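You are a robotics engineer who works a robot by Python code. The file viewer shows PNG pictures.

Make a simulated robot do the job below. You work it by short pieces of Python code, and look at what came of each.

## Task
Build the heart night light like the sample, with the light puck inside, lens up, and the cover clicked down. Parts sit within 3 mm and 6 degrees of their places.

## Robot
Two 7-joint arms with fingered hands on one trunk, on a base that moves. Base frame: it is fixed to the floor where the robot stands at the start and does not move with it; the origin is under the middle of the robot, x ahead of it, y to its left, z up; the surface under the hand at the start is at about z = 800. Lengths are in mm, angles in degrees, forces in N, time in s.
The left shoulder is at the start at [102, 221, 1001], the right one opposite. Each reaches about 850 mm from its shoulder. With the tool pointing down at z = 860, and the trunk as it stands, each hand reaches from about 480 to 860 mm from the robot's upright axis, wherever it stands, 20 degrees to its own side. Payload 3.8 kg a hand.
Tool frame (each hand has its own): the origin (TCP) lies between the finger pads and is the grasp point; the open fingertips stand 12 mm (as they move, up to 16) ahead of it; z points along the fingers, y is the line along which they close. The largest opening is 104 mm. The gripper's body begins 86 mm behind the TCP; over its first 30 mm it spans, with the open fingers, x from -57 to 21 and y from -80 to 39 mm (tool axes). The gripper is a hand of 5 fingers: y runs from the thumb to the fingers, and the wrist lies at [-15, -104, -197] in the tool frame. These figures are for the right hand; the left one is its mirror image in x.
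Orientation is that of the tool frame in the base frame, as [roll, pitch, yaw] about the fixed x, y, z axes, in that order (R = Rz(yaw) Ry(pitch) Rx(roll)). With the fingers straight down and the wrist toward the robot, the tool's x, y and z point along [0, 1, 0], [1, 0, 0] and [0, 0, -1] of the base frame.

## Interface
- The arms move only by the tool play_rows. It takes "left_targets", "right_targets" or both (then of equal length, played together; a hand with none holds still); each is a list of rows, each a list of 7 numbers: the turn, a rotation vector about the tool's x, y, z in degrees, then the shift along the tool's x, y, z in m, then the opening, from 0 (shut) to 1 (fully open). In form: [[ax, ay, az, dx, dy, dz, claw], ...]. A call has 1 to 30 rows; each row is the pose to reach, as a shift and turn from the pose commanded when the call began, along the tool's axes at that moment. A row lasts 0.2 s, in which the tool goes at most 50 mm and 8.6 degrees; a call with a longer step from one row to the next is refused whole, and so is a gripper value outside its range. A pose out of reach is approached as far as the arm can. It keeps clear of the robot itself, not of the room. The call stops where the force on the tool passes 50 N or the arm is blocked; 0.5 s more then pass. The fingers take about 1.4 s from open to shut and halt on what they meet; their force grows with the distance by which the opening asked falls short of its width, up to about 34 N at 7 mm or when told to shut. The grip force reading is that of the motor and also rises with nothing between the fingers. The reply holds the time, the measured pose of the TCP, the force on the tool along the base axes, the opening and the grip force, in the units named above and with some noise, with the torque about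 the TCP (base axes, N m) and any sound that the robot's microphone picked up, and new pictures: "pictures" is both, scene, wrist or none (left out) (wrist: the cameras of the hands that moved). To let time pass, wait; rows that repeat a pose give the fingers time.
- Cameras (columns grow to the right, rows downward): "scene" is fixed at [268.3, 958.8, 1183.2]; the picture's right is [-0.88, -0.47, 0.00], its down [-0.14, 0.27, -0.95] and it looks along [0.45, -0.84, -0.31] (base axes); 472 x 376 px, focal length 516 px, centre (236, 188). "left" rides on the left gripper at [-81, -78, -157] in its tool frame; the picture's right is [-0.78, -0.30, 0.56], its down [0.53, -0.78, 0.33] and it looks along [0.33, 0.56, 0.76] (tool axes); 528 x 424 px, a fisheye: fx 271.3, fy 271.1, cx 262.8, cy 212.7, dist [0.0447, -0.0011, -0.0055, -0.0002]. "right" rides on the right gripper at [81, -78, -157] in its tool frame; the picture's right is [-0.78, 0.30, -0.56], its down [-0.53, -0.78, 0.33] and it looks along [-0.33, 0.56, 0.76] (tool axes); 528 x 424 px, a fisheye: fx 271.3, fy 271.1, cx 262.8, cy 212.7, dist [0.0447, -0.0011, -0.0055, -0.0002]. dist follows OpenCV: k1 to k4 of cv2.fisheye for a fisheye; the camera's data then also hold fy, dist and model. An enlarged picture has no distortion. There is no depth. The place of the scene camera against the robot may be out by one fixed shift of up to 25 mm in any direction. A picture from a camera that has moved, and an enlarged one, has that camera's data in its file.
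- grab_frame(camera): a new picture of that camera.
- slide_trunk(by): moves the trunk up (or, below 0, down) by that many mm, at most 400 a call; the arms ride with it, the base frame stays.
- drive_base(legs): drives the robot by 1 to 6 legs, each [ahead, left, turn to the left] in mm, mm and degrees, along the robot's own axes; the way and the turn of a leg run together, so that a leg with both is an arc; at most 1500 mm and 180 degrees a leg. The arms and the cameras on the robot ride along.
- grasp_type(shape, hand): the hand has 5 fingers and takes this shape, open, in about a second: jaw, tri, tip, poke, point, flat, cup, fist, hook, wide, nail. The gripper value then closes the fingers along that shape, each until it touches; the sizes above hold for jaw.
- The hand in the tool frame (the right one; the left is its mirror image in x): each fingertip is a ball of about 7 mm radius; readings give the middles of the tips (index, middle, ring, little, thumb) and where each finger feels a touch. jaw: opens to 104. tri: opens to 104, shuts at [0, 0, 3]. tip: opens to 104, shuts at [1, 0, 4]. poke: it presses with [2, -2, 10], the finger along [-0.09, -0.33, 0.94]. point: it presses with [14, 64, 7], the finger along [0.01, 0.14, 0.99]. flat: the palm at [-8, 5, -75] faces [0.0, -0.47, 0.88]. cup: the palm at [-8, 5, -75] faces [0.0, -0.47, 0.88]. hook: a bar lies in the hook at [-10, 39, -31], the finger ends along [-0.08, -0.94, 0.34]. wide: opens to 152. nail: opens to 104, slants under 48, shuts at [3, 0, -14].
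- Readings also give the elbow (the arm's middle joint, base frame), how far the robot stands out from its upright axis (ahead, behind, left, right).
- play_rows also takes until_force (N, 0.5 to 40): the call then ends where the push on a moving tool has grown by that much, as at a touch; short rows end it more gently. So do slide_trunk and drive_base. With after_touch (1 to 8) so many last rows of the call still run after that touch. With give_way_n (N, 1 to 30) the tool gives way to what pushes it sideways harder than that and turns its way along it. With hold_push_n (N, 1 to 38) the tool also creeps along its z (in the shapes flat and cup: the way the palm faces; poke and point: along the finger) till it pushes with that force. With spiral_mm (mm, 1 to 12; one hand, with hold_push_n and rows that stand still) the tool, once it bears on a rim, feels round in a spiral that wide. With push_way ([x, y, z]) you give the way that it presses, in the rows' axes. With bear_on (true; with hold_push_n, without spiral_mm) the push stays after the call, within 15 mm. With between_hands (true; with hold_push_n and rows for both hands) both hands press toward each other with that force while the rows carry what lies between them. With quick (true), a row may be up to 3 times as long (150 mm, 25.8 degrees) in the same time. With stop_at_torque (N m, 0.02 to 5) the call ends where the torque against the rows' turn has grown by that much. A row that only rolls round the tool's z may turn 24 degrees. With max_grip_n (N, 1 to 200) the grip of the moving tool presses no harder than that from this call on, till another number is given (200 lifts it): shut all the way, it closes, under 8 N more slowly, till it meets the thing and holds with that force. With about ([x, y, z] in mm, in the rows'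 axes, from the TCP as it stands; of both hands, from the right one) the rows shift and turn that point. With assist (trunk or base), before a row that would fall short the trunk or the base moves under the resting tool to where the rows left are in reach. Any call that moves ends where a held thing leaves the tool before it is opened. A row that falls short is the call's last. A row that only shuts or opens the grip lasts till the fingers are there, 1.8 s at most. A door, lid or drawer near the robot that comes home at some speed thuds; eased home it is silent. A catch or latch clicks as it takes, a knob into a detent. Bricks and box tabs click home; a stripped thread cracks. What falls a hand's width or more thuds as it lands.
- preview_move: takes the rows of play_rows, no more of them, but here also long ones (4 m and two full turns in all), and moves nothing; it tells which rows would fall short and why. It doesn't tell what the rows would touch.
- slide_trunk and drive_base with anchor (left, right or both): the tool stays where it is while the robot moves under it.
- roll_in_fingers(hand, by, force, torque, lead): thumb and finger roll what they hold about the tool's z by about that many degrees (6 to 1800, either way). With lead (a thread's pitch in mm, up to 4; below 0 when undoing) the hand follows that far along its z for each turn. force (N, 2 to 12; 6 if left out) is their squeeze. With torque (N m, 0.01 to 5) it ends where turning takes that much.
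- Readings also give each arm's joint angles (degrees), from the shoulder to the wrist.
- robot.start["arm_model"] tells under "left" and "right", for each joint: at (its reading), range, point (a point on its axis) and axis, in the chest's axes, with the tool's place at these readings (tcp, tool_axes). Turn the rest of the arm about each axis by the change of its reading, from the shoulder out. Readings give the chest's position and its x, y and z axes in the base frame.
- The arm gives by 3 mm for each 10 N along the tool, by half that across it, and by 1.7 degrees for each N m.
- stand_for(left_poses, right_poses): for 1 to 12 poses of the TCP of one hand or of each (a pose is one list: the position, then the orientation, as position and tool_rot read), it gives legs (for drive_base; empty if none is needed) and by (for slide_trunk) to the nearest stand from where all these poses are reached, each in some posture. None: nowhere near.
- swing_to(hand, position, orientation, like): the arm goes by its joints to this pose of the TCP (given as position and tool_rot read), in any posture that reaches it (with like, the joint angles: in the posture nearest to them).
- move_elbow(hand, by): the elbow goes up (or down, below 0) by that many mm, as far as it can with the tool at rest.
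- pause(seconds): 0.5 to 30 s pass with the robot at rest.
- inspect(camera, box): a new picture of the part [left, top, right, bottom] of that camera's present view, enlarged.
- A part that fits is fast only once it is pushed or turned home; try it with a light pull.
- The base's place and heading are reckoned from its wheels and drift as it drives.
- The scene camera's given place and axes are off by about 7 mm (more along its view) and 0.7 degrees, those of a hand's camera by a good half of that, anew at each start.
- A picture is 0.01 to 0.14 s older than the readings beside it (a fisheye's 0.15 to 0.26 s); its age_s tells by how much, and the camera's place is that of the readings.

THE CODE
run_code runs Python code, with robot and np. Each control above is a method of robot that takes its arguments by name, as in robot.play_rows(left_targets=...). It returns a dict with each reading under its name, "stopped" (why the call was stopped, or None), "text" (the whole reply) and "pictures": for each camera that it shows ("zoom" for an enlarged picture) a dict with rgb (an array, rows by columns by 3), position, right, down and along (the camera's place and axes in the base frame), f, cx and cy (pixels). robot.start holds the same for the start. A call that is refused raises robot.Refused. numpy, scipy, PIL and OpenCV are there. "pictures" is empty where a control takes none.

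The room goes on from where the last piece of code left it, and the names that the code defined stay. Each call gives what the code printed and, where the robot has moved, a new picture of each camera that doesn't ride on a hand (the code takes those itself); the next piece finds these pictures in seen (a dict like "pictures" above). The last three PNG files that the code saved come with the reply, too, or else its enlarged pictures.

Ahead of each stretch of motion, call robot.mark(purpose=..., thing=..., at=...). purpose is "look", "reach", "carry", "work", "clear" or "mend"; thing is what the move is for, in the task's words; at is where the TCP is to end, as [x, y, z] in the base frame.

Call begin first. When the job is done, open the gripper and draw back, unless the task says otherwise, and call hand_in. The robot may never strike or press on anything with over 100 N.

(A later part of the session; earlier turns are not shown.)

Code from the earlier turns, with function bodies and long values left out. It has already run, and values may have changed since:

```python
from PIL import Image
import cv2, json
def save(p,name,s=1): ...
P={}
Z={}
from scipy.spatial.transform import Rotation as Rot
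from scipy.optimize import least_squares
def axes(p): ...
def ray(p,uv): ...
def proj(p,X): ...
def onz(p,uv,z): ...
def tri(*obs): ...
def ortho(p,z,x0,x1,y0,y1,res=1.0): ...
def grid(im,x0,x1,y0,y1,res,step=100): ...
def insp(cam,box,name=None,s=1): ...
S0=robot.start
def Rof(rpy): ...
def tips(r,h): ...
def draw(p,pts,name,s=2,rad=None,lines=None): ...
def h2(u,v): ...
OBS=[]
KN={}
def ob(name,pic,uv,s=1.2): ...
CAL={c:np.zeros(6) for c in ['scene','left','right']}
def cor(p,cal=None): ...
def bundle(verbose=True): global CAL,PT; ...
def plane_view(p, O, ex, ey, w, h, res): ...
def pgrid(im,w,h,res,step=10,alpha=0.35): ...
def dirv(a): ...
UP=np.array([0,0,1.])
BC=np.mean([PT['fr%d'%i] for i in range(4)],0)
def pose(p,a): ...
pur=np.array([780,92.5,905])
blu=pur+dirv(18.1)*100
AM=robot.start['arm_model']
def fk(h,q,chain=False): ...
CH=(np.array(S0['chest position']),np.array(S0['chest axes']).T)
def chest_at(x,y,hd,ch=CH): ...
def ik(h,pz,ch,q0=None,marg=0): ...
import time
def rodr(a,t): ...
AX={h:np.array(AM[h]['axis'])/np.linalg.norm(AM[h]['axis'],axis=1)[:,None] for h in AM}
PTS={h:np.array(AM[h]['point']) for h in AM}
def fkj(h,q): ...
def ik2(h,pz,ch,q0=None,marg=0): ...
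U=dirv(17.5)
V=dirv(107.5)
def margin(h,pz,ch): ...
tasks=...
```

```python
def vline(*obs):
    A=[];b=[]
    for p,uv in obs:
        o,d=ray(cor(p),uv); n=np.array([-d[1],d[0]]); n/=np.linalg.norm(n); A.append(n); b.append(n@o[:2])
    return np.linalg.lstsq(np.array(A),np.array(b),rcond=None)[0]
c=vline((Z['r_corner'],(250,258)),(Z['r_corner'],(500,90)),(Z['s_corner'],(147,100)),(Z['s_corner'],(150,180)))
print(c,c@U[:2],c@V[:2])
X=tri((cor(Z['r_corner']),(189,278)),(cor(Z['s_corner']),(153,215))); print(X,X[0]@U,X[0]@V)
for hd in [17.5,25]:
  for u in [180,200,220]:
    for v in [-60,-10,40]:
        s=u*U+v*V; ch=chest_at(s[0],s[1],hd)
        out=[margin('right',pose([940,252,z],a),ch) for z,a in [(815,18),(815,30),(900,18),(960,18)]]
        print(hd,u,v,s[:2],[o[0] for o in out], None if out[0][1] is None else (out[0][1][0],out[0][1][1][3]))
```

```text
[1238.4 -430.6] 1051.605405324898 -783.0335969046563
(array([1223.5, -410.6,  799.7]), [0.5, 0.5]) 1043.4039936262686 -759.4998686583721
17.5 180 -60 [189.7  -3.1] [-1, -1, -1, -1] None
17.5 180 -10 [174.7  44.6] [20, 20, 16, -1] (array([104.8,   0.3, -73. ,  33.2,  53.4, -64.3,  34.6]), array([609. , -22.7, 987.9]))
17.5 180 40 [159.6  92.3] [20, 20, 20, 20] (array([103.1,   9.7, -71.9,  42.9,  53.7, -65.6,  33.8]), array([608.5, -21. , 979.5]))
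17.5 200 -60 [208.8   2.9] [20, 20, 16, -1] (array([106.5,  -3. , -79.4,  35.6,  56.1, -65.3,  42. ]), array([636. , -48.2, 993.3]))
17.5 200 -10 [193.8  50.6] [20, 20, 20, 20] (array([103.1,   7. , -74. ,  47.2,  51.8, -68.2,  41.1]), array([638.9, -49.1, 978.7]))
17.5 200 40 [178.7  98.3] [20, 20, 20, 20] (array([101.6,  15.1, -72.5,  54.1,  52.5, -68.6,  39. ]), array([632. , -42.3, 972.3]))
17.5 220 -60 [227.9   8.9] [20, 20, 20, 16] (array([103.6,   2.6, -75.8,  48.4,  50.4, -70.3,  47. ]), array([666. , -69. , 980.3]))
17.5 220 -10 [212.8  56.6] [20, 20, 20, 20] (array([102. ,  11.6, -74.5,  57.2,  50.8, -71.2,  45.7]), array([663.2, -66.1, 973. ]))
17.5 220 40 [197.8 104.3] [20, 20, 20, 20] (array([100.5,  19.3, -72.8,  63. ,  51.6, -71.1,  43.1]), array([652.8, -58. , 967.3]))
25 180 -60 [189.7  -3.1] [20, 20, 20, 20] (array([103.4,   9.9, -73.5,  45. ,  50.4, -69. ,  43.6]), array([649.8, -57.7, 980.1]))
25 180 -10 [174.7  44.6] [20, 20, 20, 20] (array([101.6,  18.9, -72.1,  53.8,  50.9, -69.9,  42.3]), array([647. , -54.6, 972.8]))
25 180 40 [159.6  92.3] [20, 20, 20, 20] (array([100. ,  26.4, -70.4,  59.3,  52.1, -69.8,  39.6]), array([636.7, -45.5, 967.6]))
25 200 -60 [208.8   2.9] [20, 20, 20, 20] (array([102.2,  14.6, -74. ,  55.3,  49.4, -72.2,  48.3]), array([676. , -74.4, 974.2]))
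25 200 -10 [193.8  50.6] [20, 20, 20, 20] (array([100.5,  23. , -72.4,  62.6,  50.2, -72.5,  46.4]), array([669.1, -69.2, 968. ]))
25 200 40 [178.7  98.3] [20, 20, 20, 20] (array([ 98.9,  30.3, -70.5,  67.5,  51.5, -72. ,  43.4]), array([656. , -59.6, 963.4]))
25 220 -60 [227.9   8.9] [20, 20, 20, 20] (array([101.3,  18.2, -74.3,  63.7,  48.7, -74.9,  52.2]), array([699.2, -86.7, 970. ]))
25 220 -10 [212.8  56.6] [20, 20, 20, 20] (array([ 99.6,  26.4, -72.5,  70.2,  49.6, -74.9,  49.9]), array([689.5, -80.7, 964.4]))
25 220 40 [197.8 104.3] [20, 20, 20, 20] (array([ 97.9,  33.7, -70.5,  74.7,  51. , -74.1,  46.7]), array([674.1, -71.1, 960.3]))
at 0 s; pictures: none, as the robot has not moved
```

```python
rs=[robot.grab_frame(camera='right') for i in range(8)]
print(rs[0].keys()); print(rs[0]['text'])
with np.printoptions(precision=3):
    print(np.array([r['pictures']['right']['position'] for r in rs]))
    print(np.array([r['pictures']['right']['along'] for r in rs]))
    if 'right_position' in rs[0]: print(np.array([list(r['right_position'])+list(r['right_tool_rot'])+list(r['right_contact_force']) for r in rs]))
r=robot.preview_move(left_targets=[[0,0,0,0,0.05,0.1,1]])
print(r)
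```

```text
dict_keys(['stopped', 'text', 'taken', 'pictures'])
taken
[[ 420.7   -4.5 1234. ]
 [ 420.7   -4.5 1234. ]
 [ 420.7   -4.5 1234. ]
 [ 420.7   -4.5 1234. ]
 [ 420.7   -4.5 1234. ]
 [ 420.7   -4.5 1234. ]
 [ 420.7   -4.5 1234. ]
 [ 420.7   -4.5 1234. ]]
[[ 0.554 -0.334 -0.762]
 [ 0.554 -0.334 -0.762]
 [ 0.554 -0.334 -0.762]
 [ 0.554 -0.334 -0.762]
 [ 0.554 -0.334 -0.762]
 [ 0.554 -0.334 -0.762]
 [ 0.554 -0.334 -0.762]
 [ 0.554 -0.334 -0.762]]
{'stopped': None, 'text': 'every row is in reach\nleft fingertips at the last pose, as now bent (base frame): [[585.0, 316.0, 985.0], [586.0, 333.0, 984.0], [587.0, 350.0, 988.0], [584.0, 365.0, 1007.0], [468.0, 322.0, 986.0]]', 'every row is in reach': '', 'left fingertips at the last pose, as now bent (base frame)': [[585.0, 316.0, 985.0], [586.0, 333.0, 984.0], [587.0, 350.0, 988.0], [584.0, 365.0, 1007.0], [468.0, 322.0, 986.0]], 'pictures': {}}
at 0 s; pictures: scene
```

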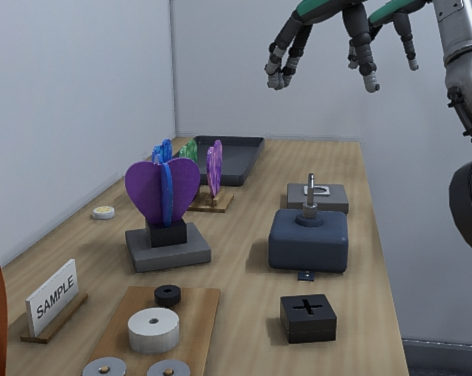

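```python
from scipy.spatial.transform import Slerp
from scipy.interpolate import CubicSpline
ST=dict(S0); LOG=[]
def upd(r,show=True,hs=('left','right')):
    for k,v in r.items():
        if k not in('pictures','text'): ST[k]=v
    LOG.append({k:v for k,v in r.items() if k!='pictures'})
    if show: print(r['text'])
    return r
STAND=0; TS={0:np.zeros(3)}
for p in list(Z.values())+list(P.values()): p['stand']=0
def insp(cam,box,name=None,s=1):
    r=robot.inspect(camera=cam,box=[int(round(b)) for b in box])
    p=r['pictures']['zoom']; p['cam']=cam; p['stand']=STAND
    if name: save(p,name,s)
    return p
def grab(cam,name=None,s=2):
    p=robot.grab_frame(camera=cam)['pictures'][cam]; p['cam']=cam; p['stand']=STAND
    if name: save(p,name,s)
    return p
def Tm(t):
    return Rot.from_euler('z',t[2],degrees=True).as_matrix(),np.array([t[0],t[1],0.])
C0=np.array([600.,0,0])
def o2w(X,st=None,ts=None):
    R,t=Tm((ts or TS)[STAND if st is None else st]); return (np.array(X,float)-C0)@R.T+C0+t
def w2o(X,st=None):
    R,t=Tm(TS[STAND if st is None else st]); return (np.array(X,float)-C0-t)@R+C0
def cor(p,cal=None,ts=None):
    c=(cal or CAL)[p['cam']]; A=axes(p); q=dict(p)
    A2=A@Rot.from_rotvec(np.radians(c[:3])).as_matrix()
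    pos=np.array(p['position'])+A@c[3:]
    if p['cam']!='scene':
        pos=o2w(pos,p['stand'],ts); A2=Tm((ts or TS)[p['stand']])[0]@A2
    q['position']=pos; q['right'],q['down'],q['along']=A2.T
    return q
Z['r_base6']=insp('right',[107,168,195,256]); Z['l_cover6']=insp('left',[266,296,354,384])
robot.mark(purpose='reach',thing='light puck',at=[940,252,815])
upd(robot.grasp_type(shape='tri',hand='right'))
upd(robot.drive_base(legs=[[194,-16,22]]))
STAND=1; TS[1]=np.zeros(3)
P1={c:grab(c,n+'.png') for c,n in [('left','a'),('right','b')]}
```

```text
t: 0.9
left_position: [476.7, 322.7, 1087.1]
left_tool_rot: [180.0, 0.0, 90.0]
left_contact_force: [-0.5, 0.2, 0.3]
left_wrist_torque: [-0.02, -0.01, 0.0]
left_width: 103.5
left_grasp_force: 0.1
left_shape: jaw
left_fingertips: [[-6.4, 58.1, 1.9], [11.1, 59.6, 4.0], [27.7, 60.1, 0.2], [43.4, 57.6, -18.9], [0.2, -59.2, 1.9]]
left_joint angles: [105.4, 64.6, -30.8, 108.9, 80.5, -115.2, 33.6]
left_elbow: [242.0, 479.1, 1016.7]
right_position: [498.7, -87.4, 1077.5]
right_tool_rot: [-180.0, 0.0, 90.0]
right_contact_force: [0.3, 0.0, 0.6]
right_wrist_torque: [-0.03, -0.01, 0.0]
right_width: 102.1
right_grasp_force: 0.1
right_shape: tri
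right_fingertips: [[8.8, 57.9, 2.7], [-9.2, 58.9, 4.6], [-25.4, -7.8, -49.3], [-36.8, -8.1, -55.9], [-0.2, -58.5, 1.8]]
right_joint angles: [121.9, 33.0, -55.1, 106.8, 75.4, -115.2, 64.4]
right_elbow: [349.2, -360.9, 1076.3]
trunk travel left (down, up): [-100.0, 356.0]
robot x, y, heading: [0.2, -2.3, 0.0]
stands out: [575.0, 388.0, 556.0, 435.0]
chest position: [64.5, -0.3, 1012.8]
chest axes: [[0.9459, 0.0, -0.3246], [0.0, 1.0, -0.0001], [0.3246, 0.0001, 0.9459]]
t: 3.3
left_position: [512.8, 494.4, 1088.9]
left_tool_rot: [-180.0, 0.0, 111.6]
left_contact_force: [0.0, -1.2, -0.1]
left_wrist_torque: [0.0, -0.01, 0.0]
left_width: 103.5
left_grasp_force: 0.1
left_shape: jaw
left_fingertips: [[-6.4, 58.1, 1.9], [11.1, 59.6, 4.0], [27.7, 60.1, 0.2], [43.4, 57.6, -18.9], [0.2, -59.2, 1.9]]
left_joint angles: [105.4, 64.6, -30.7, 109.0, 80.6, -115.2, 33.7]
left_elbow: [238.8, 552.1, 1017.7]
right_position: [683.6, 122.4, 1077.6]
right_tool_rot: [180.0, 0.0, 111.5]
right_contact_force: [0.0, 0.2, -0.4]
right_wrist_torque: [0.01, -0.03, 0.0]
right_width: 102.1
right_grasp_force: 0.1
right_shape: tri
right_fingertips: [[8.8, 57.9, 2.7], [-9.2, 58.9, 4.6], [-25.1, -7.1, -55.1], [-35.9, -8.9, -62.3], [0.4, -60.3, 1.5]]
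right_joint angles: [121.9, 33.0, -55.1, 106.9, 75.5, -115.2, 64.4]
right_elbow: [642.3, -186.5, 1075.0]
trunk travel left (down, up): [-100.0, 356.0]
robot x, y, heading: [191.5, 21.2, 21.5]
stands out: [573.0, 387.0, 556.0, 435.0]
chest position: [247.4, 42.7, 1014.5]
chest axes: [[0.8802, 0.3474, -0.3234], [-0.3671, 0.9302, 0.0], [0.3008, 0.1187, 0.9463]]
at 3 s; pictures: scene, a.png, b.png
```

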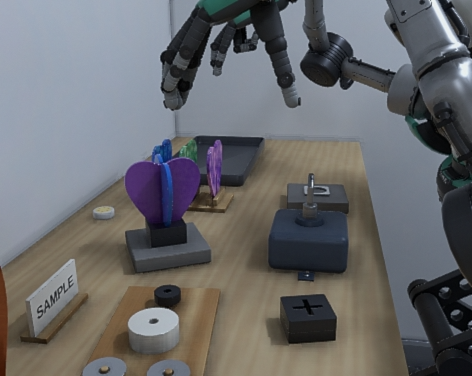

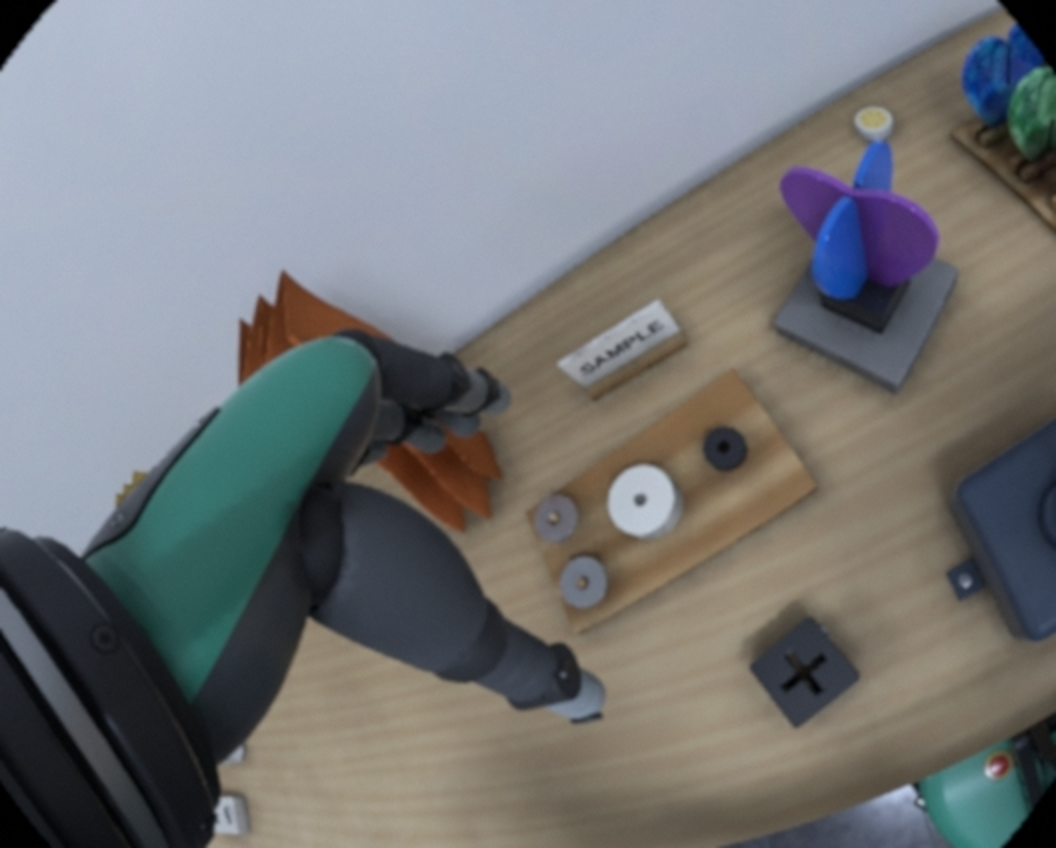

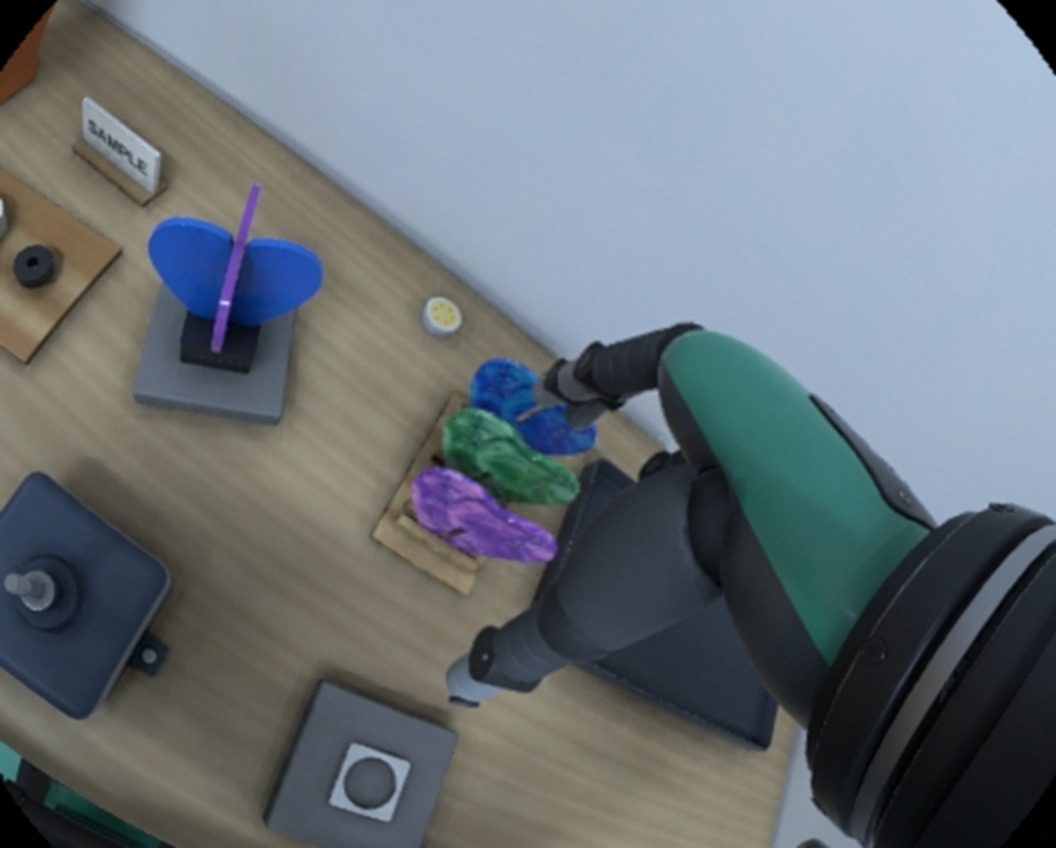

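```python
from scipy.ndimage import map_coordinates, gaussian_filter
def look(cam,X,size=None,name=None,s=1):
    full={'cam':cam,'stand':STAND}; g=grab(cam)
    uv=proj(cor(g),np.array(X,float))[0]
    if cam=='scene':
        w=size or 79; hgt=w*376/472; W,H=472,376
    else:
        w=hgt=size or 88; W,H=528,424
    x0=np.clip(uv[0]-w/2,0,W-w); y0=np.clip(uv[1]-hgt/2,0,H-hgt)
    return insp(cam,[x0,y0,x0+w,y0+hgt],name,s)
def seg(a,b,n,m=0.0):
    a=np.array(a,float);b=np.array(b,float); L=np.linalg.norm(b-a); t=(b-a)/L
    return [(a+t*s,t) for s in np.linspace(m,L-m,n)]
def square(hw,z,n=9,m=5):
    c=[(hw,hw,z),(-hw,hw,z),(-hw,-hw,z),(hw,-hw,z)]
    return sum([seg(c[i],c[(i+1)%4],n,m) for i in range(4)],[])
def circle(r,z,n=32):
    return [(np.array([r*np.cos(a),r*np.sin(a),z]),np.array([-np.sin(a),np.cos(a),0])) for a in np.arange(n)*2*np.pi/n]
def cross(l,w,z):
    o=[]
    for k in range(4):
        R=Rot.from_euler('z',90*k,degrees=True).as_matrix()
        for s in seg((w,-w,z),(l,-w,z),4,2.5)+seg((l,-w,z),(l,w,z),2,2)+seg((l,w,z),(w,w,z),4,2.5): o.append((R@s[0],R@s[1]))
    return o
DIM=dict(fr=25.,pk=20.6,cv=28.7,cl=18.7,cw=3.5,lens=16.)
def model(kind,D=None):
    D=D or DIM
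    if kind=='frame': m=square(D['fr'],0)+circle(D['pk'],0)
    if kind=='cover': m=square(D['cv'],0)+cross(D['cl'],D['cw'],0)
    if kind=='lens': m=circle(D['lens'],0)
    return np.array([a for a,b in m]),np.array([b for a,b in m])
def Rp(ps): return Rot.from_euler('z',ps[3],degrees=True).as_matrix()@Rot.from_euler('xy',ps[4:6],degrees=True).as_matrix()
def place(ps,X): return X@Rp(ps).T+ps[:3]
def find_edges(p,X,T,w=6,minstr=3,q=None,pol=None,chan=None):
    q=q or cor(p)
    if 'sm' not in p: p['sm']=gaussian_filter(np.asarray(p['rgb']).astype(float),(0.8,0.8,0))
    uv=proj(q,X); t=proj(q,X+0.2*T)-uv; t/=np.linalg.norm(t,axis=1)[:,None]; n=np.stack([-t[:,1],t[:,0]],1)
    H,W=p['sm'].shape[:2]; s=np.arange(-w-1,w+1.01,0.25); out=[]
    for i in range(len(X)):
        if not(w+4<uv[i,0]<W-w-4 and w+4<uv[i,1]<H-w-4): continue
        g=uv[i][None,None]+s[:,None,None]*n[i]+np.arange(-2,2.1,1)[None,:,None]*t[i]
        pr=np.stack([map_coordinates(p['sm'][...,c],[g[...,1],g[...,0]],order=1).mean(1) for c in range(3)],1)
        d=(pr[6:]-pr[:-6])/1.5; sc=s[3:-3]
        mag=np.linalg.norm(d,axis=1) if chan is None else np.abs(d@chan)
        j=np.argmax(mag*(1-0.3*(sc/(w+1))**2))
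        if mag[j]<minstr or j in(0,len(mag)-1): continue
        a=j;b=j
        while a>0 and mag[a-1]>0.6*mag[j]: a-=1
        while b<len(mag)-1 and mag[b+1]>0.6*mag[j]: b+=1
        ww=mag[a:b+1]-0.6*mag[j]
        out.append((i,uv[i]+n[i]*(ww@sc[a:b+1]/ww.sum()),n[i]))
    return (np.array([o[0] for o in out],int),np.array([o[1] for o in out]),np.array([o[2] for o in out]))
def overlay(p,X,E=None,q=None,s=1):
    im=cv2.resize(np.asarray(p['rgb']).astype(np.uint8),None,fx=s,fy=s,interpolation=cv2.INTER_CUBIC)
    if E is not None:
        for u in E[1]: cv2.circle(im,tuple(np.round(((u+0.5)*s-0.5)*16).astype(int)),20,(0,255,0),-1,cv2.LINE_AA,4)
    for u in proj(q or cor(p),X):
        if np.abs(u).max()<5000: cv2.circle(im,tuple(np.round(((u+0.5)*s-0.5)*16).astype(int)),14,(255,0,0),-1,cv2.LINE_AA,4)
    return im
def tile(ims,name,cols=3):
    H=max(i.shape[0] for i in ims); W=max(i.shape[1] for i in ims); rows=(len(ims)+cols-1)//cols
    o=np.zeros((H*rows,W*min(cols,len(ims)),3),np.uint8)
    for k,i in enumerate(ims): o[(k//cols)*H:(k//cols)*H+i.shape[0],(k%cols)*W:(k%cols)*W+i.shape[1]]=i
    Image.fromarray(o).save(name)
OBJ={'base':('frame',np.array([*BC,22,0,0])),'cov':('cover',np.array([450.1,434.7,830.2,34.7,0,0])),'puck':('lens',np.array([*PT['puck'],0,0,0]))}
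Z['r1_base']=look('right',BC); Z['r1_puck']=look('right',PT['puck'],60); Z['l1_puck']=look('left',PT['puck'],50); Z['l1_cov']=look('left',OBJ['cov'][1][:3])
Z['r1_rack']=look('right',[820,110,870],130); Z['r1_sample']=look('right',[740,335,860],130); Z['l1_sample']=look('left',[740,335,860],130)
Z['s_puck']=look('scene',PT['puck'],60); Z['s1_base']=look('scene',BC)
tile([overlay(Z[k],place(OBJ[o][1],model(OBJ[o][0])[0])) for k,o in [('r1_base','base'),('r1_puck','puck'),('l1_puck','puck'),('l1_cov','cov'),('s_puck','puck'),('s1_base','base')]],'a.png')
allp=np.array([PT[k] for k in PT])
tile([overlay(Z[k],allp,s=2) for k in ['r1_rack']],'b.png')
tile([overlay(Z[k],allp) for k in ['r1_sample','l1_sample']],'c.png')
```

```text
at 3 s; pictures: a.png, b.png, c.png
```

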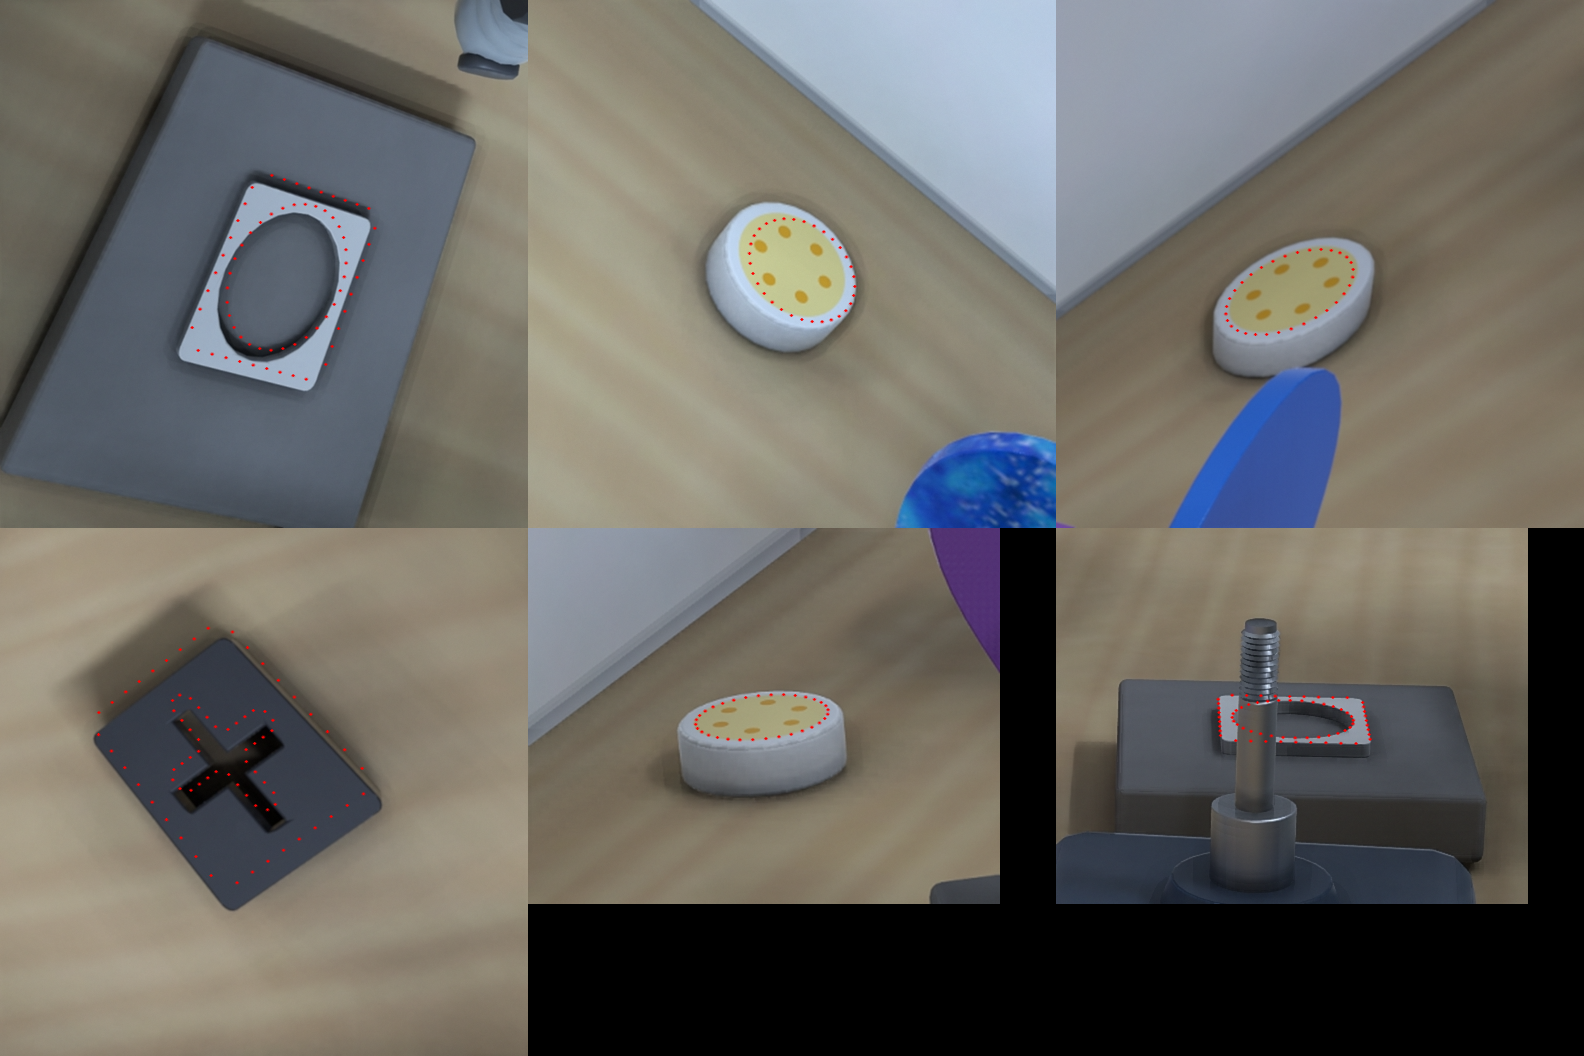

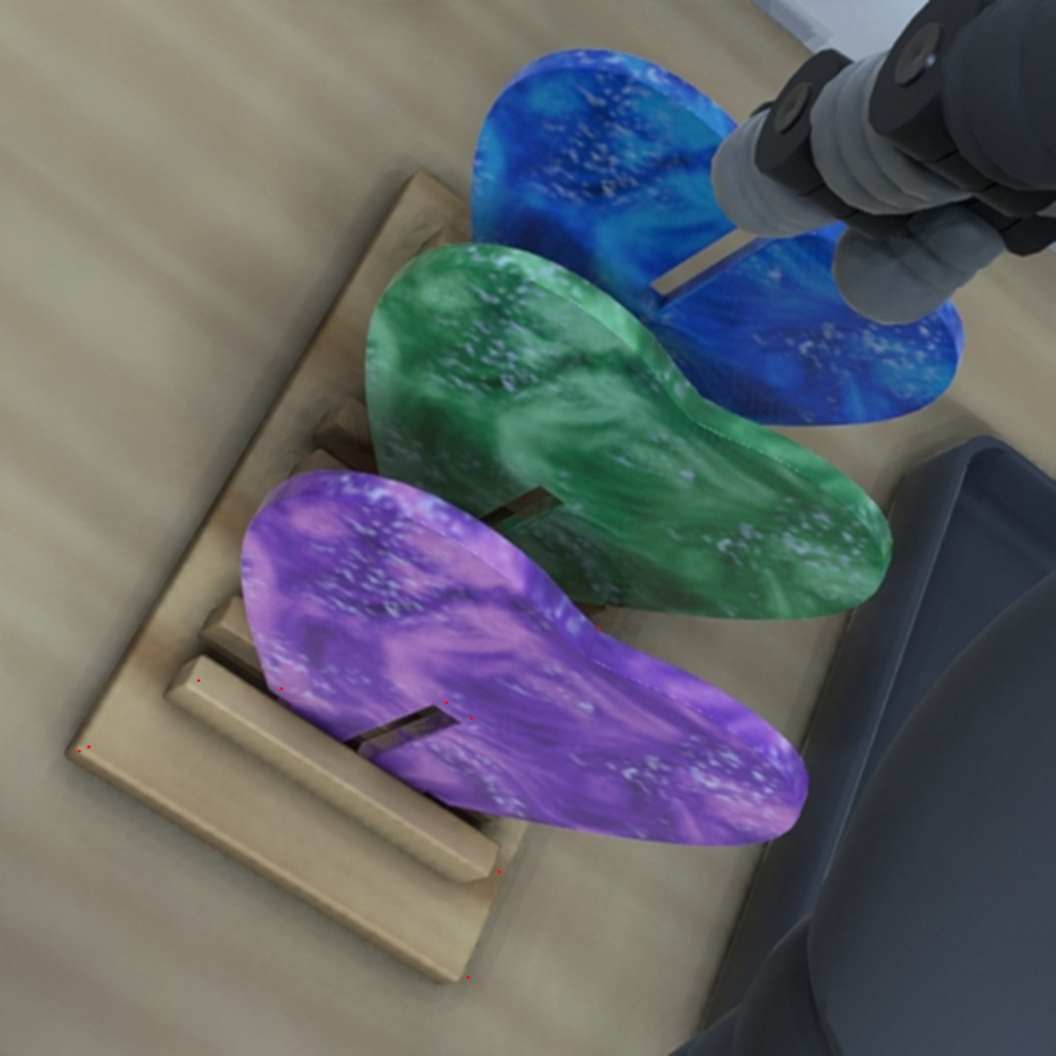

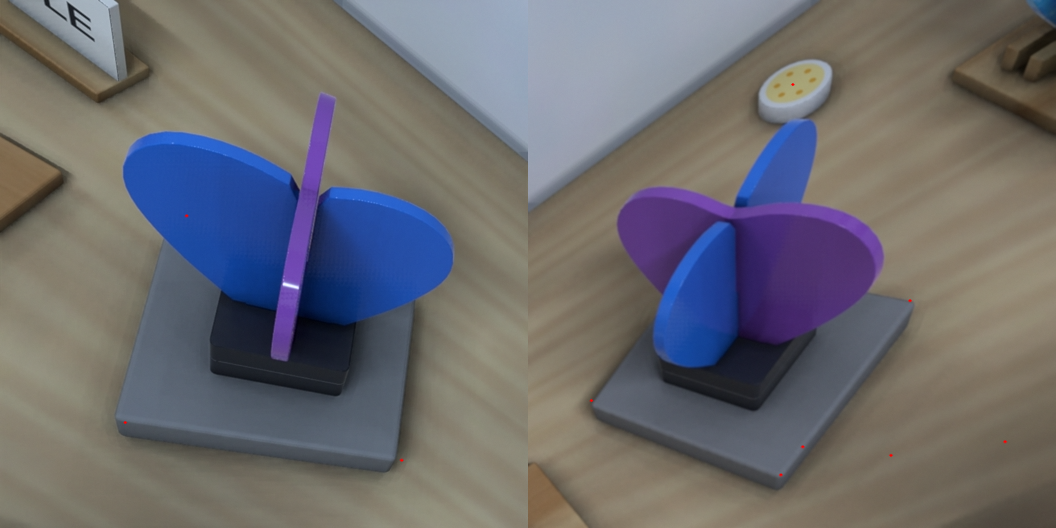

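```python
def coarse_shift(p,X,T,q,R=25):
    if 'sm' not in p: p['sm']=gaussian_filter(np.asarray(p['rgb']).astype(float),(0.8,0.8,0))
    s=gaussian_filter(p['sm'],(1,1,0)); gy,gx=np.gradient(s,axis=(0,1))
    uv=proj(q,X); t=proj(q,X+0.2*T)-uv; t/=np.linalg.norm(t,axis=1)[:,None]; n=np.stack([-t[:,1],t[:,0]],1)
    H,W=s.shape[:2]; d=np.arange(-R,R+1); DX,DY=np.meshgrid(d,d); sc=np.zeros(DX.shape)
    for i in range(len(X)):
        x=np.clip(np.round(uv[i,0]+DX).astype(int),0,W-1); y=np.clip(np.round(uv[i,1]+DY).astype(int),0,H-1)
        sc+=np.minimum(np.linalg.norm(gx[y,x]*n[i,0]+gy[y,x]*n[i,1],axis=2),8)
    j=np.unravel_index(np.argmax(sc),sc.shape); return np.array([DX[j],DY[j]])
def track(p,kind,ps,R=25,mask=None,chan=None,w=3.5,D=None):
    X,T=model(kind,D); Xw=place(ps,X); Tw=T@Rp(ps).T; q=cor(p)
    sh=coarse_shift(p,Xw,Tw,q,R) if R else np.zeros(2)
    q2=dict(q); q2['cx']=q['cx']+sh[0]; q2['cy']=q['cy']+sh[1]
    E=find_edges(p,Xw,Tw,w=w+1,q=q2,chan=chan)
    # local affine refit and outlier removal
    for it in range(2):
        uv=proj(q2,Xw[E[0]]); c=uv.mean(0); r=((E[1]-uv)*E[2]).sum(1); du=(uv-c)/100
        A=np.column_stack([E[2],(E[2]*du).sum(1),E[2][:,0]*du[:,1]-E[2][:,1]*du[:,0]])
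        x=least_squares(lambda x:A@x-r,np.zeros(4),loss='cauchy',f_scale=0.6).x
        keep=np.abs(A@x-r)<1.6
        E=tuple(e[keep] for e in E)
    if mask is not None:
        keep=mask(E[1]); E=tuple(e[keep] for e in E)
    return E
EOB=[]
def eob(p,o,s=1.0,**kw):
    E=track(p,OBJ[o][0],OBJ[o][1],**kw); EOB.append((p,o,E,s)); return E
YC=np.array([0.5,0.5,-1])
for k in ['r_base6','l_base','r1_base']: eob(Z[k],'base')
eob(Z['s1_base'],'base',mask=lambda u:(u[:,0]<178)|(u[:,0]>228),R=6)
for k in ['r_puck','l_puck','r1_puck','l1_puck','s_puck']: eob(Z[k],'puck',chan=YC,R=14)
eob(Z['l1_cov'],'cov'); eob(Z['s_cover'],'cov',R=6); eob(Z['l_cover'],'cov',R=6,mask=lambda u:~((u[:,0]<212)&(u[:,1]>180)))
OBS=[o for o in OBS if not(o[0][:2] in('fr','cv','cx') or o[0] in('puck','pnotch'))]
LEVEL=[['pl0','pl1','pl2','pl3','sp0','sp1','sp2'],['rk_fl_t','rk_fr_t'],['rail_l','rail_r']]
for n,uv in [('rk_fl_t',(76,752)),('rk_fr_t',(457,983)),('rail_l',(187,687)),('rail_r',(488,877)),('pslot_l',(434,705)),('pslot_r',(460,721)),('psh_l',(270,693))]: ob(n,Z['r1_rack'],h2(*uv),1.5)
ob('sp1',Z['r1_sample'],(116,421),2); ob('sp2',Z['r1_sample'],(397,458),2)
for n,uv in [('sp0',(63,401)),('sp1',(252,476)),('sp2',(385,301))]: ob(n,Z['l1_sample'],uv,2)
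ob('pl0',Z['r1_base'],(200,37),2.5); ob('pl1',Z['r1_base'],(478,139),2.5)
VN={}; FREE={'base':[0,1,2,3],'cov':[0,1,2,3],'puck':[0,1,2]}; EXTRA=[]
def vkey(p): return (p['cam'],p['stand'])+tuple(np.round(p['position'],2))
def cor(p,cal=None,ts=None,vn=None):
    c=(cal or CAL)[p['cam']]
    if '_A' not in p: p['_A']=axes(p); p['_k']=vkey(p)
    A=p['_A']; q={k:p[k] for k in('f','fy','cx','cy','model','dist') if k in p}
    v=(VN if vn is None else vn).get(p['_k'])
    if v is not None: c=c+v
    A2=A@Rot.from_rotvec(np.radians(c[:3])).as_matrix()
    pos=np.array(p['position'])+A@c[3:]
    if p['cam']!='scene':
        pos=o2w(pos,p['stand'],ts); A2=Tm((ts or TS)[p['stand']])[0]@A2
    q['position']=pos; q['right'],q['down'],q['along']=A2.T
    return q
def axes(p):
    if '_A' in p: return p['_A']
    M=np.array([p['right'],p['down'],p['along']],float).T
    if 'rgb' not in p: return M
    u,s,vt=np.linalg.svd(M); return u@vt
def bundle(verbose=True,dims=('fr','pk','cv','cl','cw','lens')):
    global CAL,PT,TS,VN,DIM
    names=sorted({o[0] for o in OBS if o[0] not in KN}); names=[n for n in names if sum(o[0]==n for o in OBS)>1]
    use=[o for o in OBS if o[0] in KN or o[0] in names]
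    pics={}
    for o in use: pics.setdefault(id(o[1]),(o[1],[]))[1].append(o)
    views=sorted({vkey(p) for p in [o[1] for o in use]+[e[0] for e in EOB] if p['cam']!='scene'})
    blocks=[(('cal',c),CAL[c]) for c in CAL]+[(('ts',k),TS[k]) for k in TS if k]+[(('vn',k),VN.get(k,np.zeros(6))) for k in views]
    blocks+=[(('pt',n),PT[n] if n in PT else tri(*[(cor(o[1]),o[2]) for o in OBS if o[0]==n])[0]) for n in names]
    blocks+=[(('ob',o),OBJ[o][1][FREE[o]]) for o in FREE]+[(('dim',d),np.array([DIM[d]])) for d in dims]
    idx=np.cumsum([0]+[len(b[1]) for b in blocks]); mc={}
    def unpack(x):
        S={'cal':{},'ts':{0:np.zeros(3)},'vn':{},'pt':dict(KN),'ob':{},'dim':dict(DIM)}
        for (k,_),a,b in zip(blocks,idx[:-1],idx[1:]):
            if k[0]=='ob': v=OBJ[k[1]][1].copy(); v[FREE[k[1]]]=x[a:b]
            elif k[0]=='dim': v=x[a]
            else: v=x[a:b]
            S[k[0]][k[1]]=v
        return S
    def res(x,detail=False):
        S=unpack(x); r=[];D=[]; cc={}
        def C(p):
            k=p.get('_k') or vkey(p)
            if k not in cc: cc[k]=cor(p,S['cal'],S['ts'],S['vn'])
            q=dict(cc[k]); 
            for kk in('fy','model','dist'): q.pop(kk,None)
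            q.update({kk:p[kk] for kk in('f','fy','cx','cy','model','dist') if kk in p}); return q
        for p,os_ in pics.values():
            uv=proj(C(p),np.array([S['pt'][o[0]] for o in os_])); e=uv-np.array([o[2] for o in os_])
            r.append((e/np.array([[o[3]] for o in os_])).ravel())
            if detail: D+=[(o[0],p['cam'],p['stand'],u) for o,u in zip(os_,e) if np.linalg.norm(u)>3.5]
        for p,o,E,s in EOB:
            key=(OBJ[o][0],tuple(S['dim'].values()))
            if key not in mc: mc[key]=model(OBJ[o][0],S['dim'])[0]
            e=((proj(C(p),place(S['ob'][o],mc[key][E[0]]))-E[1])*E[2]).sum(1)
            r.append(e/s/max(1,np.sqrt(len(e)/12)))
            if detail: D.append((o,p['cam'],p['stand'],len(e),round(float(np.sqrt((e**2).mean())),2)))
        for L in LEVEL:
            z=np.array([S['pt'][n][2] for n in L]); r.append((z-z.mean())/0.3)
        r+=[S['cal']['scene'][:3]/0.5,S['cal']['scene'][3:]/15]
        for c in('left','right'): r+=[S['cal'][c][:3]/0.3,S['cal'][c][3:]/2.5]
        for k in TS:
            if k: r.append(S['ts'][k]/[10,10,1])
        for k in views: r.append(S['vn'][k]/([0.06]*3+[0.5]*3))
        for f in EXTRA: r.append(np.atleast_1d(f(S)))
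        return (S,D) if detail else np.concatenate(r)
    s=least_squares(res,np.concatenate([b[1] for b in blocks]),loss='soft_l1',max_nfev=15,x_scale='jac')
    S,D=res(s.x,True); CAL,PT,TS,VN,DIM=S['cal'],S['pt'],S['ts'],S['vn'],S['dim']
    for o in FREE: OBJ[o]=(OBJ[o][0],S['ob'][o])
    if verbose:
        with np.printoptions(precision=2):
            print(CAL);print(TS);print({k:round(float(v),2) for k,v in DIM.items()});print({o:OBJ[o][1] for o in FREE});print(D);print(VN)
t0=time.time();bundle();print(time.time()-t0)
print({k:PT[k] for k in PT if k not in KN})
tile([overlay(p,place(OBJ[o][1],model(OBJ[o][0])[0]),E) for p,o,E,s in EOB],'a.png',4)
```

```text
{'scene': array([-0.24, -0.33,  0.62,  2.13, 18.61, -4.7 ]), 'left': array([-0.15, -0.43,  0.14,  3.7 , -1.69,  5.42]), 'right': array([ 0.14, -0.46,  0.23,  1.51,  1.85, -1.84])}
{0: array([0., 0., 0.]), 1: array([ 3.97, -0.31, -0.16])}
{'fr': 24.97, 'pk': 20.68, 'cv': 29.15, 'cl': 18.77, 'cw': 3.59, 'lens': 16.0}
{'base': array([594.56,   0.12, 829.08,  22.14,   0.  ,   0.  ]), 'cov': array([450.02, 435.91, 828.99,  34.54,   0.  ,   0.  ]), 'puck': array([942.82, 253.28, 813.3 ,   0.  ,   0.  ,   0.  ])}
[('pl0', 'left', 0, array([-2.39, -2.6 ])), ('sp1', 'left', 0, array([-4.34, -3.06])), ('base', 'right', 0, 68, 0.19), ('base', 'left', 0, 68, 0.27), ('base', 'right', 1, 68, 0.19), ('base', 'scene', 1, 49, 0.21), ('puck', 'right', 0, 32, 0.18), ('puck', 'left', 0, 32, 0.11), ('puck', 'right', 1, 32, 0.14), ('puck', 'left', 1, 32, 0.15), ('puck', 'scene', 1, 32, 0.13), ('cov', 'left', 1, 70, 0.61), ('cov', 'scene', 0, 57, 0.5), ('cov', 'left', 0, 40, 0.6)]
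{('left', 0, np.float64(398.4), np.float64(241.2), np.float64(1245.1)): array([ 0.05,  0.01, -0.01, -0.11, -0.16, -0.62]), ('left', 1, np.float64(469.7), np.float64(389.2), np.float64(1247.3)): array([-0.06, -0.02,  0.02,  0.2 ,  0.1 ,  1.73]), ('right', 0, np.float64(420.7), np.float64(-4.5), np.float64(1234.0)): array([ 0.04, -0.01,  0.02,  0.11, -0.12, -0.11]), ('right', 1, np.float64(580.7), np.float64(170.3), np.float64(1235.8)): array([-0.03, -0.  , -0.01, -0.05,  0.19,  0.05])}
3.270862102508545
{'pl0': array([626.6,  78.6, 822.5]), 'pl1': array([672.8, -32.5, 822.6]), 'pl2': array([561.8, -77.6, 822.5]), 'pl3': array([516.4,  33.6, 822.5]), 'psh_l': array([771. , 114.8, 823.9]), 'pslot_l': array([777.7,  95.1, 864.2]), 'pslot_r': array([780.2,  89.1, 863.5]), 'rail_l': array([758.7, 127.7, 822.4]), 'rail_r': array([783.2,  51.9, 822.4]), 'rk_fl_b': array([738.2, 131.5, 799.9]), 'rk_fl_t': array([737.6, 131.4, 807.7]), 'rk_fr_t': array([768.4,  37.1, 807.9]), 'sp0': array([732.3, 419.5, 822.5]), 'sp1': array([648.5, 333.3, 822.5]), 'sp2': array([736. , 252. , 822.5])}
at 3 s; pictures: none, as the robot has not moved
```

```python
from scipy.interpolate import PchipInterpolator
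def cur(h): return np.array(ST[h+'_position'],float),Rof(ST[h+'_tool_rot'])
def Rdir(a): return Rof([180,0,90+a])
CLAW={'left':1.0,'right':1.0}
def path(h,way,claw=None,step=40,turn=7,n=None,claw_span=(0,0.7)):
    """way: list of (position, rotation or None) in the robot's reckoned frame"""
    p0,R0=cur(h); ps=[p0];Rs=[R0]
    for p,R in way: ps.append(np.array(p,float)); Rs.append(Rs[-1] if R is None else R)
    rv=np.array([np.degrees(Rot.from_matrix(R0.T@R).as_rotvec()) for R in Rs]); ps=np.array(ps)
    d=np.maximum(np.linalg.norm(np.diff(ps,axis=0),axis=1)/step,np.linalg.norm(np.diff(rv,axis=0),axis=1)/turn)+1e-3
    s=np.concatenate([[0],np.cumsum(d)]); f=PchipInterpolator(s,np.hstack([ps,rv]))
    ss=np.linspace(0,s[-1],400); Y=f(ss); dd=np.maximum(np.linalg.norm(np.diff(Y[:,:3],axis=0),axis=1)/step,np.linalg.norm(np.diff(Y[:,3:],axis=0),axis=1)/turn)+1e-9
    L=np.concatenate([[0],np.cumsum(dd)])
    N=n or max(2,int(np.ceil(L[-1]+1.8)))
    v=np.minimum(1,np.minimum((np.arange(N)+0.8)/2.0,(N-np.arange(N)-0.4)/2.4)); c=np.cumsum(v)/v.sum()
    Y=f(np.interp(c*L[-1],L,ss)); c0=CLAW[h]; c1=c0 if claw is None else claw
    rows=[]
    for y,k in zip(Y,np.arange(1,N+1)/N):
        a=np.clip((k-claw_span[0])/(claw_span[1]-claw_span[0]),0,1)
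        rows.append([*map(float,y[3:]),*map(float,R0.T@(y[:3]-p0)/1000),float(c0+(c1-c0)*a)])
    return rows
def brief(r,hs):
    print('t',r.get('t'),'stopped',r['stopped'])
    for h in hs: print(' ',h,{k[len(h)+1:]:v for k,v in r.items() if k.startswith(h+'_')})
    known=set(S0)|{'stopped','text','pictures'}
    ex={k:v for k,v in r.items() if k not in known and not k.startswith(('left_','right_'))}
    if ex: print(' ',ex)
def play(h,rows,**kw):
    r=robot.play_rows(**{h+'_targets':rows},**kw); upd(r,False); CLAW[h]=rows[-1][6]; brief(r,[h]); return r
def prev(h,rows): print(len(rows),'rows;',robot.preview_move(**{h+'_targets':rows})['text'])
def UV(u,v,z): return u*U+v*V+z*UP
X=onz(cor(Z['r1_rack']),h2(418,171),808); print('rack back corner',X,X@U,X@V,PT['rk_fl_t']@U)
pk=w2o(OBJ['puck'][1][:3]); print(pk)
way=[(w2o(UV(850,-55,1025)),Rdir(20)),(w2o(UV(945,-43,965)),Rdir(19)),(np.array([pk[0],pk[1],900]),Rdir(19)),(np.array([pk[0],pk[1],858]),Rdir(19))]
rows=path('right',way,claw=0.58); prev('right',rows)
p0,R0=cur('right'); print(np.array([[ (p0+R0@np.array(r[3:6])*1000)@a for a in(U,V,UP)] for r in rows]))
```

```text
rack back corner [898.7 183.7 808. ] 912.348168772138 -95.09698026349002 742.9373709169927
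[938.1 254.5 813.3]
12 rows; every row is in reach
right fingertips at the last pose, as now bent (base frame): [[990.0, 282.0, 855.0], [997.0, 265.0, 854.0], [940.0, 228.0, 914.0], [941.0, 217.0, 921.0], [881.0, 235.0, 857.0]]
[[ 703.6  -84.7 1074.7]
 [ 736.6  -76.  1066.4]
 [ 772.9  -67.3 1054.8]
 [ 808.6  -59.7 1041.1]
 [ 844.   -53.1 1025.9]
 [ 879.   -47.6 1009.4]
 [ 912.5  -43.2  990. ]
 [ 941.6  -40.4  964.2]
 [ 962.7  -39.6  931.5]
 [ 971.3  -39.3  893.8]
 [ 971.3  -39.3  867.8]
 [ 971.3  -39.3  858. ]]
at 3 s; pictures: scene
```

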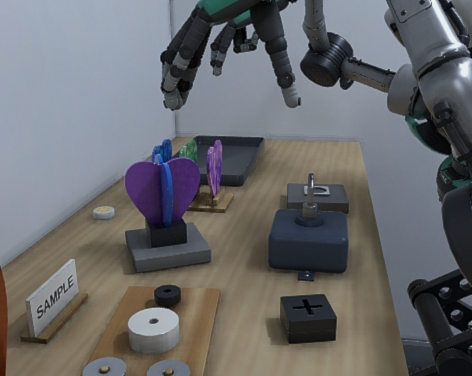

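```python
robot.mark(purpose='reach',thing='light puck',at=[float(pk[0]),float(pk[1]),815])
play('right',rows)
g=grab('right','a.png')
Z['r2_puck']=look('right',OBJ['puck'][1][:3],110)
Z['s2']=look('scene',[900,200,880],150)
tile([overlay(Z['r2_puck'],np.vstack([place(OBJ['puck'][1],model('lens')[0]),o2w(tips(ST,'right'))]))],'b.png')
tile([overlay(Z['s2'],o2w(tips(ST,'right')),s=2)],'c.png')
print(g['position'],cur('right')[0]+cur('right')[1]@[81.4,-78,-157])
```

```text
t 6.3 stopped None
  right {'position': [937.9, 252.6, 857.7], 'tool_rot': [-179.7, 0.1, 109.1], 'contact_force': [0.4, 1.1, 0.5], 'wrist_torque': [-0.04, 0.0, 0.01], 'width': 59.1, 'grasp_force': 0.1, 'shape': 'tri', 'fingertips': [[9.3, 38.4, 4.3], [-8.9, 36.9, 4.5], [-25.1, -7.1, -55.1], [-36.0, -8.4, -62.2], [0.2, -36.9, 2.8]], 'joint angles': [110.5, 7.5, -79.9, 42.7, 60.5, -69.0, 40.0], 'elbow': [640.8, -52.0, 1011.2]}
  {"right joints allow a turn about the tool's z of": [30.0, -40.0]}
[ 839.4  305.5 1015.3] [ 838.2  304.5 1015. ]
at 6 s; pictures: scene, a.png, b.png, c.png
```

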